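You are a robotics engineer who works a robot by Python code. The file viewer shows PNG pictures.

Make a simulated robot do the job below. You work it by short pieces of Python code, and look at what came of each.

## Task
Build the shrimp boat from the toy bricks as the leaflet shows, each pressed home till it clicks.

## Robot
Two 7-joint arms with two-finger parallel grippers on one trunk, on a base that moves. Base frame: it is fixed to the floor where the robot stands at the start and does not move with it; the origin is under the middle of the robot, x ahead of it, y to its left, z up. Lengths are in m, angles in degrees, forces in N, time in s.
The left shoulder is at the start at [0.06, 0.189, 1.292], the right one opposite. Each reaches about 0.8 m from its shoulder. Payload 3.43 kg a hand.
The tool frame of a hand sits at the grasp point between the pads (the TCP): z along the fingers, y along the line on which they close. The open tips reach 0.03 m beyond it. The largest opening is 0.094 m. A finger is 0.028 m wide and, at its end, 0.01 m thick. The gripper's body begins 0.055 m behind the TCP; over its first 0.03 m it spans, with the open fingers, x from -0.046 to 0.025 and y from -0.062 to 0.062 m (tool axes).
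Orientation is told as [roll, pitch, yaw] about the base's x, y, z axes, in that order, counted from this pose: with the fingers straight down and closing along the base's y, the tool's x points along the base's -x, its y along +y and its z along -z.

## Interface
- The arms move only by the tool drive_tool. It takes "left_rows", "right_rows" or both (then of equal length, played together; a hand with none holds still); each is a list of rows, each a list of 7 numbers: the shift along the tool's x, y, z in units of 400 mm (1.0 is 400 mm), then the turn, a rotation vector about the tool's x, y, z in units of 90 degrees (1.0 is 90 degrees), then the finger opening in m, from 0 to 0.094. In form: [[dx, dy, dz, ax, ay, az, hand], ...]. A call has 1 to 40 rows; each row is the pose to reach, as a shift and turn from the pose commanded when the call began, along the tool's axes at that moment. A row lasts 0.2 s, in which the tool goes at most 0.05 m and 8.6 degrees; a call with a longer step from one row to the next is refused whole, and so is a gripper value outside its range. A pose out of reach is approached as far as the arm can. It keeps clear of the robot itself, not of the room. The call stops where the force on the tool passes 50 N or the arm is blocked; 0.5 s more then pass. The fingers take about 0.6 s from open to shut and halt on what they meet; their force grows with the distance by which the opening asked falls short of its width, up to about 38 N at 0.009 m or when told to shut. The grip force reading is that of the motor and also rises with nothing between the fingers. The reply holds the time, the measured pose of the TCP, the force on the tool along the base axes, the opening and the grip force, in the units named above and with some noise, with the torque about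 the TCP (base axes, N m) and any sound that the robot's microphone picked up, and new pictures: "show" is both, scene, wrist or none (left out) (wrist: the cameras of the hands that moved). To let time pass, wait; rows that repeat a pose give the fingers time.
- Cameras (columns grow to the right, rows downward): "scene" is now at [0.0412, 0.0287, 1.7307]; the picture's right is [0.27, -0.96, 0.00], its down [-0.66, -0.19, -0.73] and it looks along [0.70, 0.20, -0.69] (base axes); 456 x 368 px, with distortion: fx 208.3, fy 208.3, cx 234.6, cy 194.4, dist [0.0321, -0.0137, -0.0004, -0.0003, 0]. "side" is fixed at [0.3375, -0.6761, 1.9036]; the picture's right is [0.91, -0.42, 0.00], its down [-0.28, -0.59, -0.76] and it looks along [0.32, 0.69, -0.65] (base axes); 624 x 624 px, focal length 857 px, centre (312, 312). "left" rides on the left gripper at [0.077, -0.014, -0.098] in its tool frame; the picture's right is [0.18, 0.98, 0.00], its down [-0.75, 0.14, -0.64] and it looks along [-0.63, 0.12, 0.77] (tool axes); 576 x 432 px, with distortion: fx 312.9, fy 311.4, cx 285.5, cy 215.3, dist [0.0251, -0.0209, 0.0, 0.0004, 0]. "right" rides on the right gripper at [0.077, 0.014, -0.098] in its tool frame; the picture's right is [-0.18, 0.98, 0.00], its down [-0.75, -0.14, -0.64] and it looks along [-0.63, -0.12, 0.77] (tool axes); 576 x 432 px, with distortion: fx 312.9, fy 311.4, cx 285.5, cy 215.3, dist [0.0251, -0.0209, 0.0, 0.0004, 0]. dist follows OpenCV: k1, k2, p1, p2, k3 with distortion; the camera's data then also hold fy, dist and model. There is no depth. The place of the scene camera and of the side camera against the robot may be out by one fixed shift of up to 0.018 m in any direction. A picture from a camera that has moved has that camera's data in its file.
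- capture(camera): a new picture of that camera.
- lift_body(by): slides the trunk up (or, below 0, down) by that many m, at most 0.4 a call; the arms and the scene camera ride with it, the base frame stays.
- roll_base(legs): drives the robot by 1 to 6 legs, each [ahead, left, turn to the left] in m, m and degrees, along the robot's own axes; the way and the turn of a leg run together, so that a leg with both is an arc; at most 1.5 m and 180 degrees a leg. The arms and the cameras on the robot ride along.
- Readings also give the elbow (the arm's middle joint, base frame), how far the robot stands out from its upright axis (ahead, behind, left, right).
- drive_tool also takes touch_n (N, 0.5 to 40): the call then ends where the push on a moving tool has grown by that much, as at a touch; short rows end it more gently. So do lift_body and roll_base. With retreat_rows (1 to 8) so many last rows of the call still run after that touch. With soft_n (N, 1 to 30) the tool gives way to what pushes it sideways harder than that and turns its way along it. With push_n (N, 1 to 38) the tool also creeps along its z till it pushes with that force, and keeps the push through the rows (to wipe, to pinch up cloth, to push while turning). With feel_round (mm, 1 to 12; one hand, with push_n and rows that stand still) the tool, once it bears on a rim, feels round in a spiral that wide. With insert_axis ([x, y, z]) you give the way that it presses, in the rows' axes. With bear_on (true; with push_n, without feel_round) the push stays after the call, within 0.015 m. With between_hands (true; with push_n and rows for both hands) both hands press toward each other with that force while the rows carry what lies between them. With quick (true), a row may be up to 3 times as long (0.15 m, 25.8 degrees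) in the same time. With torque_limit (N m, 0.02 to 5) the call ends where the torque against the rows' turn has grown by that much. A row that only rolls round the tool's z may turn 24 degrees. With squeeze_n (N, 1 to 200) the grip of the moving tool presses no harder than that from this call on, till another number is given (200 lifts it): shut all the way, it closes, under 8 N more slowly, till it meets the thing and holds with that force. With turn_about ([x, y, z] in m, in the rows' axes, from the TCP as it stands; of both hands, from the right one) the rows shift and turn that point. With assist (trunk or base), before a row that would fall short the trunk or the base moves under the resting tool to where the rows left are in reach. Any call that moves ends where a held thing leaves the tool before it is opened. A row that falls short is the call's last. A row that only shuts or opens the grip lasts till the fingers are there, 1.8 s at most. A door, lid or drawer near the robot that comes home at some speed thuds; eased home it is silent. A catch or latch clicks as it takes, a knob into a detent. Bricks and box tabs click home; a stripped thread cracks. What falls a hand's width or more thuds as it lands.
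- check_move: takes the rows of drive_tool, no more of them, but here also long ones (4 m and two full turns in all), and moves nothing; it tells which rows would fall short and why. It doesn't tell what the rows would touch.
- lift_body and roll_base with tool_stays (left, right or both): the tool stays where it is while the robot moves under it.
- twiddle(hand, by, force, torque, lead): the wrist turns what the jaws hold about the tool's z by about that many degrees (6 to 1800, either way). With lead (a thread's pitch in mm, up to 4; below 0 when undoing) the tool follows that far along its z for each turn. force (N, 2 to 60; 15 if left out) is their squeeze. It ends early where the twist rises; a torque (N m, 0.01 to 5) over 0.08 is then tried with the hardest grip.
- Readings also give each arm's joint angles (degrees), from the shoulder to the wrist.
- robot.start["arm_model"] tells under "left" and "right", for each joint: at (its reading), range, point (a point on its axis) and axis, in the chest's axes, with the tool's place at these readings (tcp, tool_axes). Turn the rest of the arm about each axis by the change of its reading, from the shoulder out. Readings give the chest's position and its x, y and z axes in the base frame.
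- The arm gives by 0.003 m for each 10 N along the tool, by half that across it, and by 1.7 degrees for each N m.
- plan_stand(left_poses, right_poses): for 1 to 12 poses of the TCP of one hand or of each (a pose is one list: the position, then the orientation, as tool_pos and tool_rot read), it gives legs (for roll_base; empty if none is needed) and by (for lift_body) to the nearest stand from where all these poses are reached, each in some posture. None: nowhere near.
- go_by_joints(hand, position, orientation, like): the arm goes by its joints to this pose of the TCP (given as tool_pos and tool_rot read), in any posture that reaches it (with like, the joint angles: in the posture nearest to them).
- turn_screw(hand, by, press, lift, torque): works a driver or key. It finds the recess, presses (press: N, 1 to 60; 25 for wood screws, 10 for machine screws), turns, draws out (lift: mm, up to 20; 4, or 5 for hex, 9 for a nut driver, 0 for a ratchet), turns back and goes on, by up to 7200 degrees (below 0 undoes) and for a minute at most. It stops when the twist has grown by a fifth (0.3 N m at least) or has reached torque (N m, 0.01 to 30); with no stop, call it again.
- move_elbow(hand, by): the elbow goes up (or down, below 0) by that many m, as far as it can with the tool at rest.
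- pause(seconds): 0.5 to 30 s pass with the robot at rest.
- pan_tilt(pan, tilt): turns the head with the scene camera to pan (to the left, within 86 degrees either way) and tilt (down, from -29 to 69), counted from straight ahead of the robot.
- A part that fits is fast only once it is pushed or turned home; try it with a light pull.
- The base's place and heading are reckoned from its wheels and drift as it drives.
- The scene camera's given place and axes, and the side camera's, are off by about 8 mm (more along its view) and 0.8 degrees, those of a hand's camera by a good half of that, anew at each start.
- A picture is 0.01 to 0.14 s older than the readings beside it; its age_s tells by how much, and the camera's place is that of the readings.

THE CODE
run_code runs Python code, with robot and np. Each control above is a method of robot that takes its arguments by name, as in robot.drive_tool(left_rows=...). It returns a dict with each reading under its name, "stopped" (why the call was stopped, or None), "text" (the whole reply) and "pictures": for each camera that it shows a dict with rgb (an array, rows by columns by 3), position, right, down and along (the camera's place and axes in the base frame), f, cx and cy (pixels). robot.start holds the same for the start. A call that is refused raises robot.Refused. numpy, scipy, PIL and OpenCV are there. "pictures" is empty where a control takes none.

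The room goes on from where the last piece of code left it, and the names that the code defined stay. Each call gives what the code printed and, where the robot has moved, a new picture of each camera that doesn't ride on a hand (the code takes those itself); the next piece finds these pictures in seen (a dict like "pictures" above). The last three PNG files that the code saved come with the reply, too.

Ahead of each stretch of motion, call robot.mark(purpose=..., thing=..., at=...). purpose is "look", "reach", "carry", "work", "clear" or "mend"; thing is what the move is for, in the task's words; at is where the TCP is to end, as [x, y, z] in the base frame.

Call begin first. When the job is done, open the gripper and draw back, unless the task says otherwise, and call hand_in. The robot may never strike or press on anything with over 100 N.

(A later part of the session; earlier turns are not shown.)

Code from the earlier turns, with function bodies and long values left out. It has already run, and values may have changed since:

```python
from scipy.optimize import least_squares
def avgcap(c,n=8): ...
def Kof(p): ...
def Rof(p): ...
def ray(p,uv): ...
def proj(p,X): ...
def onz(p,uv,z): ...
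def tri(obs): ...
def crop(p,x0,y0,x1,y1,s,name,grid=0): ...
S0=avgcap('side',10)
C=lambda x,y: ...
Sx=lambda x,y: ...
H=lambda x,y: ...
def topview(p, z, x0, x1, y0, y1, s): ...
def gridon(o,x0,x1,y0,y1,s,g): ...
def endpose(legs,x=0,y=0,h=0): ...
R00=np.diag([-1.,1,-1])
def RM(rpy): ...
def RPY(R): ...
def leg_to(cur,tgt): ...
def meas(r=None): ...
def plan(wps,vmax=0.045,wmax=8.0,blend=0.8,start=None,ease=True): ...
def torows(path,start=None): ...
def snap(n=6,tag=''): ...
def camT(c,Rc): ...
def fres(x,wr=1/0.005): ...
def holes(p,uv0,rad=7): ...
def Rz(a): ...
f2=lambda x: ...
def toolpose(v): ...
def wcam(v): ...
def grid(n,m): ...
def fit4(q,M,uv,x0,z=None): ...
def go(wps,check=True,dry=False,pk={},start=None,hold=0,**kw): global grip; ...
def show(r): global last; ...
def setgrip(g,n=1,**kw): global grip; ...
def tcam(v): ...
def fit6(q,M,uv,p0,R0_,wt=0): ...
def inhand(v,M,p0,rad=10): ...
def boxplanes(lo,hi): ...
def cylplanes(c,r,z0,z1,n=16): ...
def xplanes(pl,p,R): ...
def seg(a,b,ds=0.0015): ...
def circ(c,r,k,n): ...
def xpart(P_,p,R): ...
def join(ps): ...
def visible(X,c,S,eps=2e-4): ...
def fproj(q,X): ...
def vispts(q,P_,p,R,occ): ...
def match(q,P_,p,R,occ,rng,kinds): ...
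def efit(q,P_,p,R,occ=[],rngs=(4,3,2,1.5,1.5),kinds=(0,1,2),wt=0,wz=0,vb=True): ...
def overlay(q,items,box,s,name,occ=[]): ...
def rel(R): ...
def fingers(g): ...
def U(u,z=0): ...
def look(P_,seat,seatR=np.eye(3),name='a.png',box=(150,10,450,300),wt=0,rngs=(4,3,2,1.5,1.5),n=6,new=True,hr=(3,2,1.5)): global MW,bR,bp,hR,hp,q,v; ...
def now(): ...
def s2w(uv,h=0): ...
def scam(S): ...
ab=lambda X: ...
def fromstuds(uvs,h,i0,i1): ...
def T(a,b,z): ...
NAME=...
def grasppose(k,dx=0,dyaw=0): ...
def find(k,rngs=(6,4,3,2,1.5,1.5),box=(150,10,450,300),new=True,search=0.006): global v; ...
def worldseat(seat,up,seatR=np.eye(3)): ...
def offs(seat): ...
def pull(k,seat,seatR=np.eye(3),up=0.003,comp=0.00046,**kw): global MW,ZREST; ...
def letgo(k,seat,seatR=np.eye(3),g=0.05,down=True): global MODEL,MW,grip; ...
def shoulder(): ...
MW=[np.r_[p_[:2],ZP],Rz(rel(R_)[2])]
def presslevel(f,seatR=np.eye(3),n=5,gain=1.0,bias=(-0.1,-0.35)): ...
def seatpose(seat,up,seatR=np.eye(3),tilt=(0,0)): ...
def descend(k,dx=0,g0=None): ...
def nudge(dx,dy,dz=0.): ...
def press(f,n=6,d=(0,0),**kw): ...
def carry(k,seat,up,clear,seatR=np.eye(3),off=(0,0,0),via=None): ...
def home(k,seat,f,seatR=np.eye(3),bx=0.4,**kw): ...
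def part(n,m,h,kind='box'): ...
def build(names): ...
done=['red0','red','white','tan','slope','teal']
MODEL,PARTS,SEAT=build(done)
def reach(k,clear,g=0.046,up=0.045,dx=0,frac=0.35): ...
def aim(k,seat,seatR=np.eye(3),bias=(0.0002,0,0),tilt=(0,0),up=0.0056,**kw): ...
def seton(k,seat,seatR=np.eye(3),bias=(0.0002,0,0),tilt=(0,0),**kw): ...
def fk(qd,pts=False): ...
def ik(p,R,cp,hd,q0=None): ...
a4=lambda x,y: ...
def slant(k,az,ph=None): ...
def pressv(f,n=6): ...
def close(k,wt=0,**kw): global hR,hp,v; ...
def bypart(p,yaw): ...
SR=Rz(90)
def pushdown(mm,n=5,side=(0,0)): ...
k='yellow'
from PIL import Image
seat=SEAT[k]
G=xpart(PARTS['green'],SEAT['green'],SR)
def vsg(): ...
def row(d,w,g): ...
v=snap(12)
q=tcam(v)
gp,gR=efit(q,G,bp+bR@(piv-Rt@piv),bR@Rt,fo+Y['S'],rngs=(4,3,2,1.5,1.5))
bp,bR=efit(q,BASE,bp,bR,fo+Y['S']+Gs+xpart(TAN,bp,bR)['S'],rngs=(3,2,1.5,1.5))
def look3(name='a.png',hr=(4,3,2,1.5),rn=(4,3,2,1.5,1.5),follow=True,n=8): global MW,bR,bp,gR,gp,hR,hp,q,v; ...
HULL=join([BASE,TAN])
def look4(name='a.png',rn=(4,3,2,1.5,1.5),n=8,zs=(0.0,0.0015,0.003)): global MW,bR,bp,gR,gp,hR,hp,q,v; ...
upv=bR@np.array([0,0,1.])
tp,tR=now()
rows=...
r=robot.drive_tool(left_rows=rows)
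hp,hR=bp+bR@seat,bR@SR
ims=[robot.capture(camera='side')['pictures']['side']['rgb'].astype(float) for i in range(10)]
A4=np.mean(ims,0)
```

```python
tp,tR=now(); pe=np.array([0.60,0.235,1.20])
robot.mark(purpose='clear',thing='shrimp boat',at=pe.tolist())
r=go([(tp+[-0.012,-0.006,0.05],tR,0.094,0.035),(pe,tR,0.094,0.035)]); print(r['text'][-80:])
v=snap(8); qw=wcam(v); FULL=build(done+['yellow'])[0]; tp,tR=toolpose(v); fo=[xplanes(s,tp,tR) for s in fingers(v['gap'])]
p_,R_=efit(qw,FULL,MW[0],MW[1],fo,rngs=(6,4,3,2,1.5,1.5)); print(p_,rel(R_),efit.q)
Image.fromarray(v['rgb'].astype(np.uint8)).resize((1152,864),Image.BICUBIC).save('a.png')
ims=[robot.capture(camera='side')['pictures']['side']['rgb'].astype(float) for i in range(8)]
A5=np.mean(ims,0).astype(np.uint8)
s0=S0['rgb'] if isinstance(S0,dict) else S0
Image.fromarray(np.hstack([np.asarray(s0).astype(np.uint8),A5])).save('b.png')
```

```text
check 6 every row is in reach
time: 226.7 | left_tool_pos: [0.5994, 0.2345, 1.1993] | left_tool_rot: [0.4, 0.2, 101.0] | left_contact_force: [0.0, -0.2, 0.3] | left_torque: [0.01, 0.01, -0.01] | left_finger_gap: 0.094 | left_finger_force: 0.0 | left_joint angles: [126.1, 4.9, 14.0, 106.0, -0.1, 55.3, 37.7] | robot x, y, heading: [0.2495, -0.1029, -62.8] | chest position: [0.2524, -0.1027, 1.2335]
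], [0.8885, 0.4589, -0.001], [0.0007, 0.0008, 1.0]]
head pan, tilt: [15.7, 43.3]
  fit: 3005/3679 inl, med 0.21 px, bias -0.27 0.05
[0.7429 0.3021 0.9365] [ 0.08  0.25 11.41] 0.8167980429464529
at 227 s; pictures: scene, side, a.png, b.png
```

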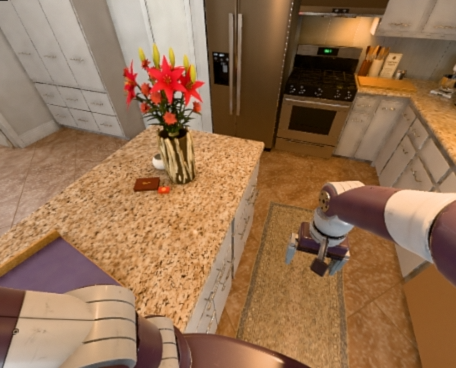

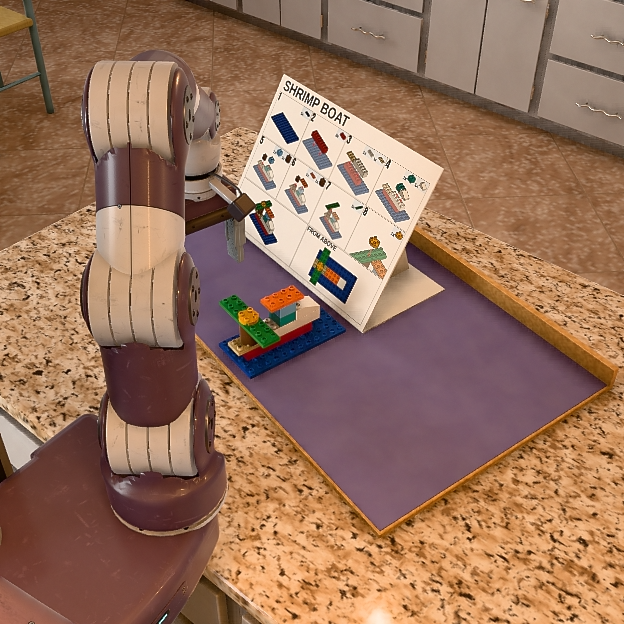

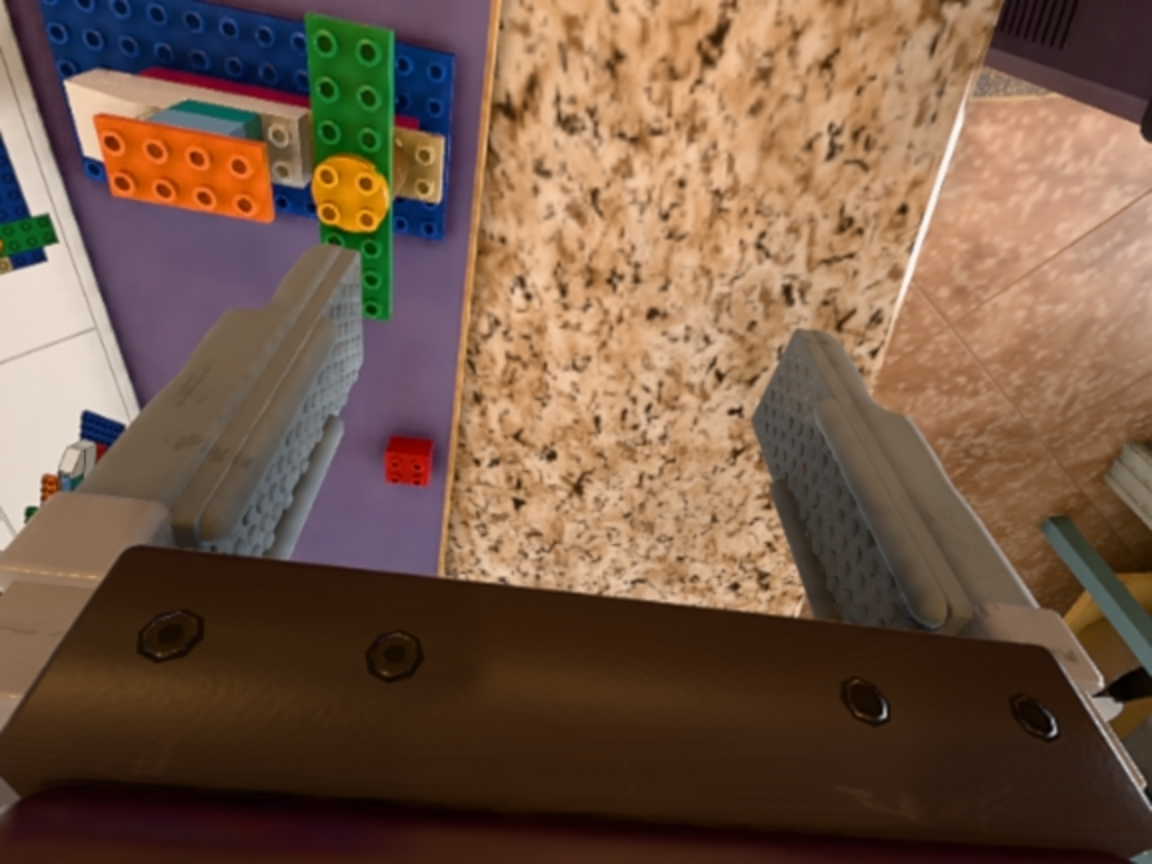

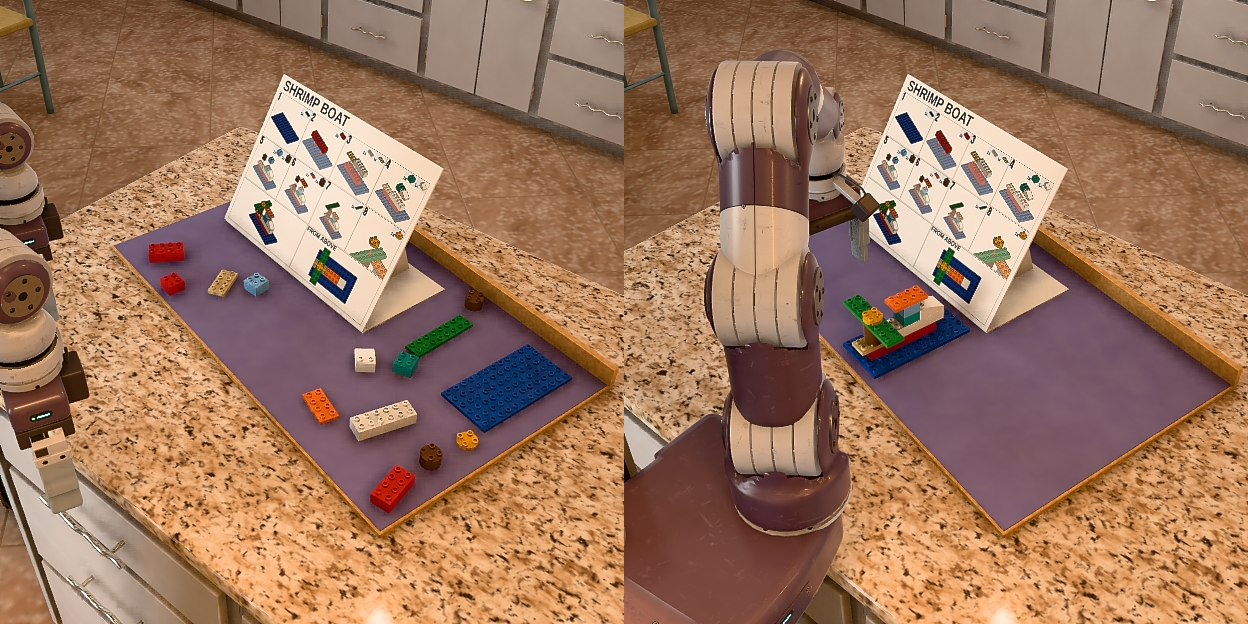

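Request:
hand_in()

```text
Handed in.
```

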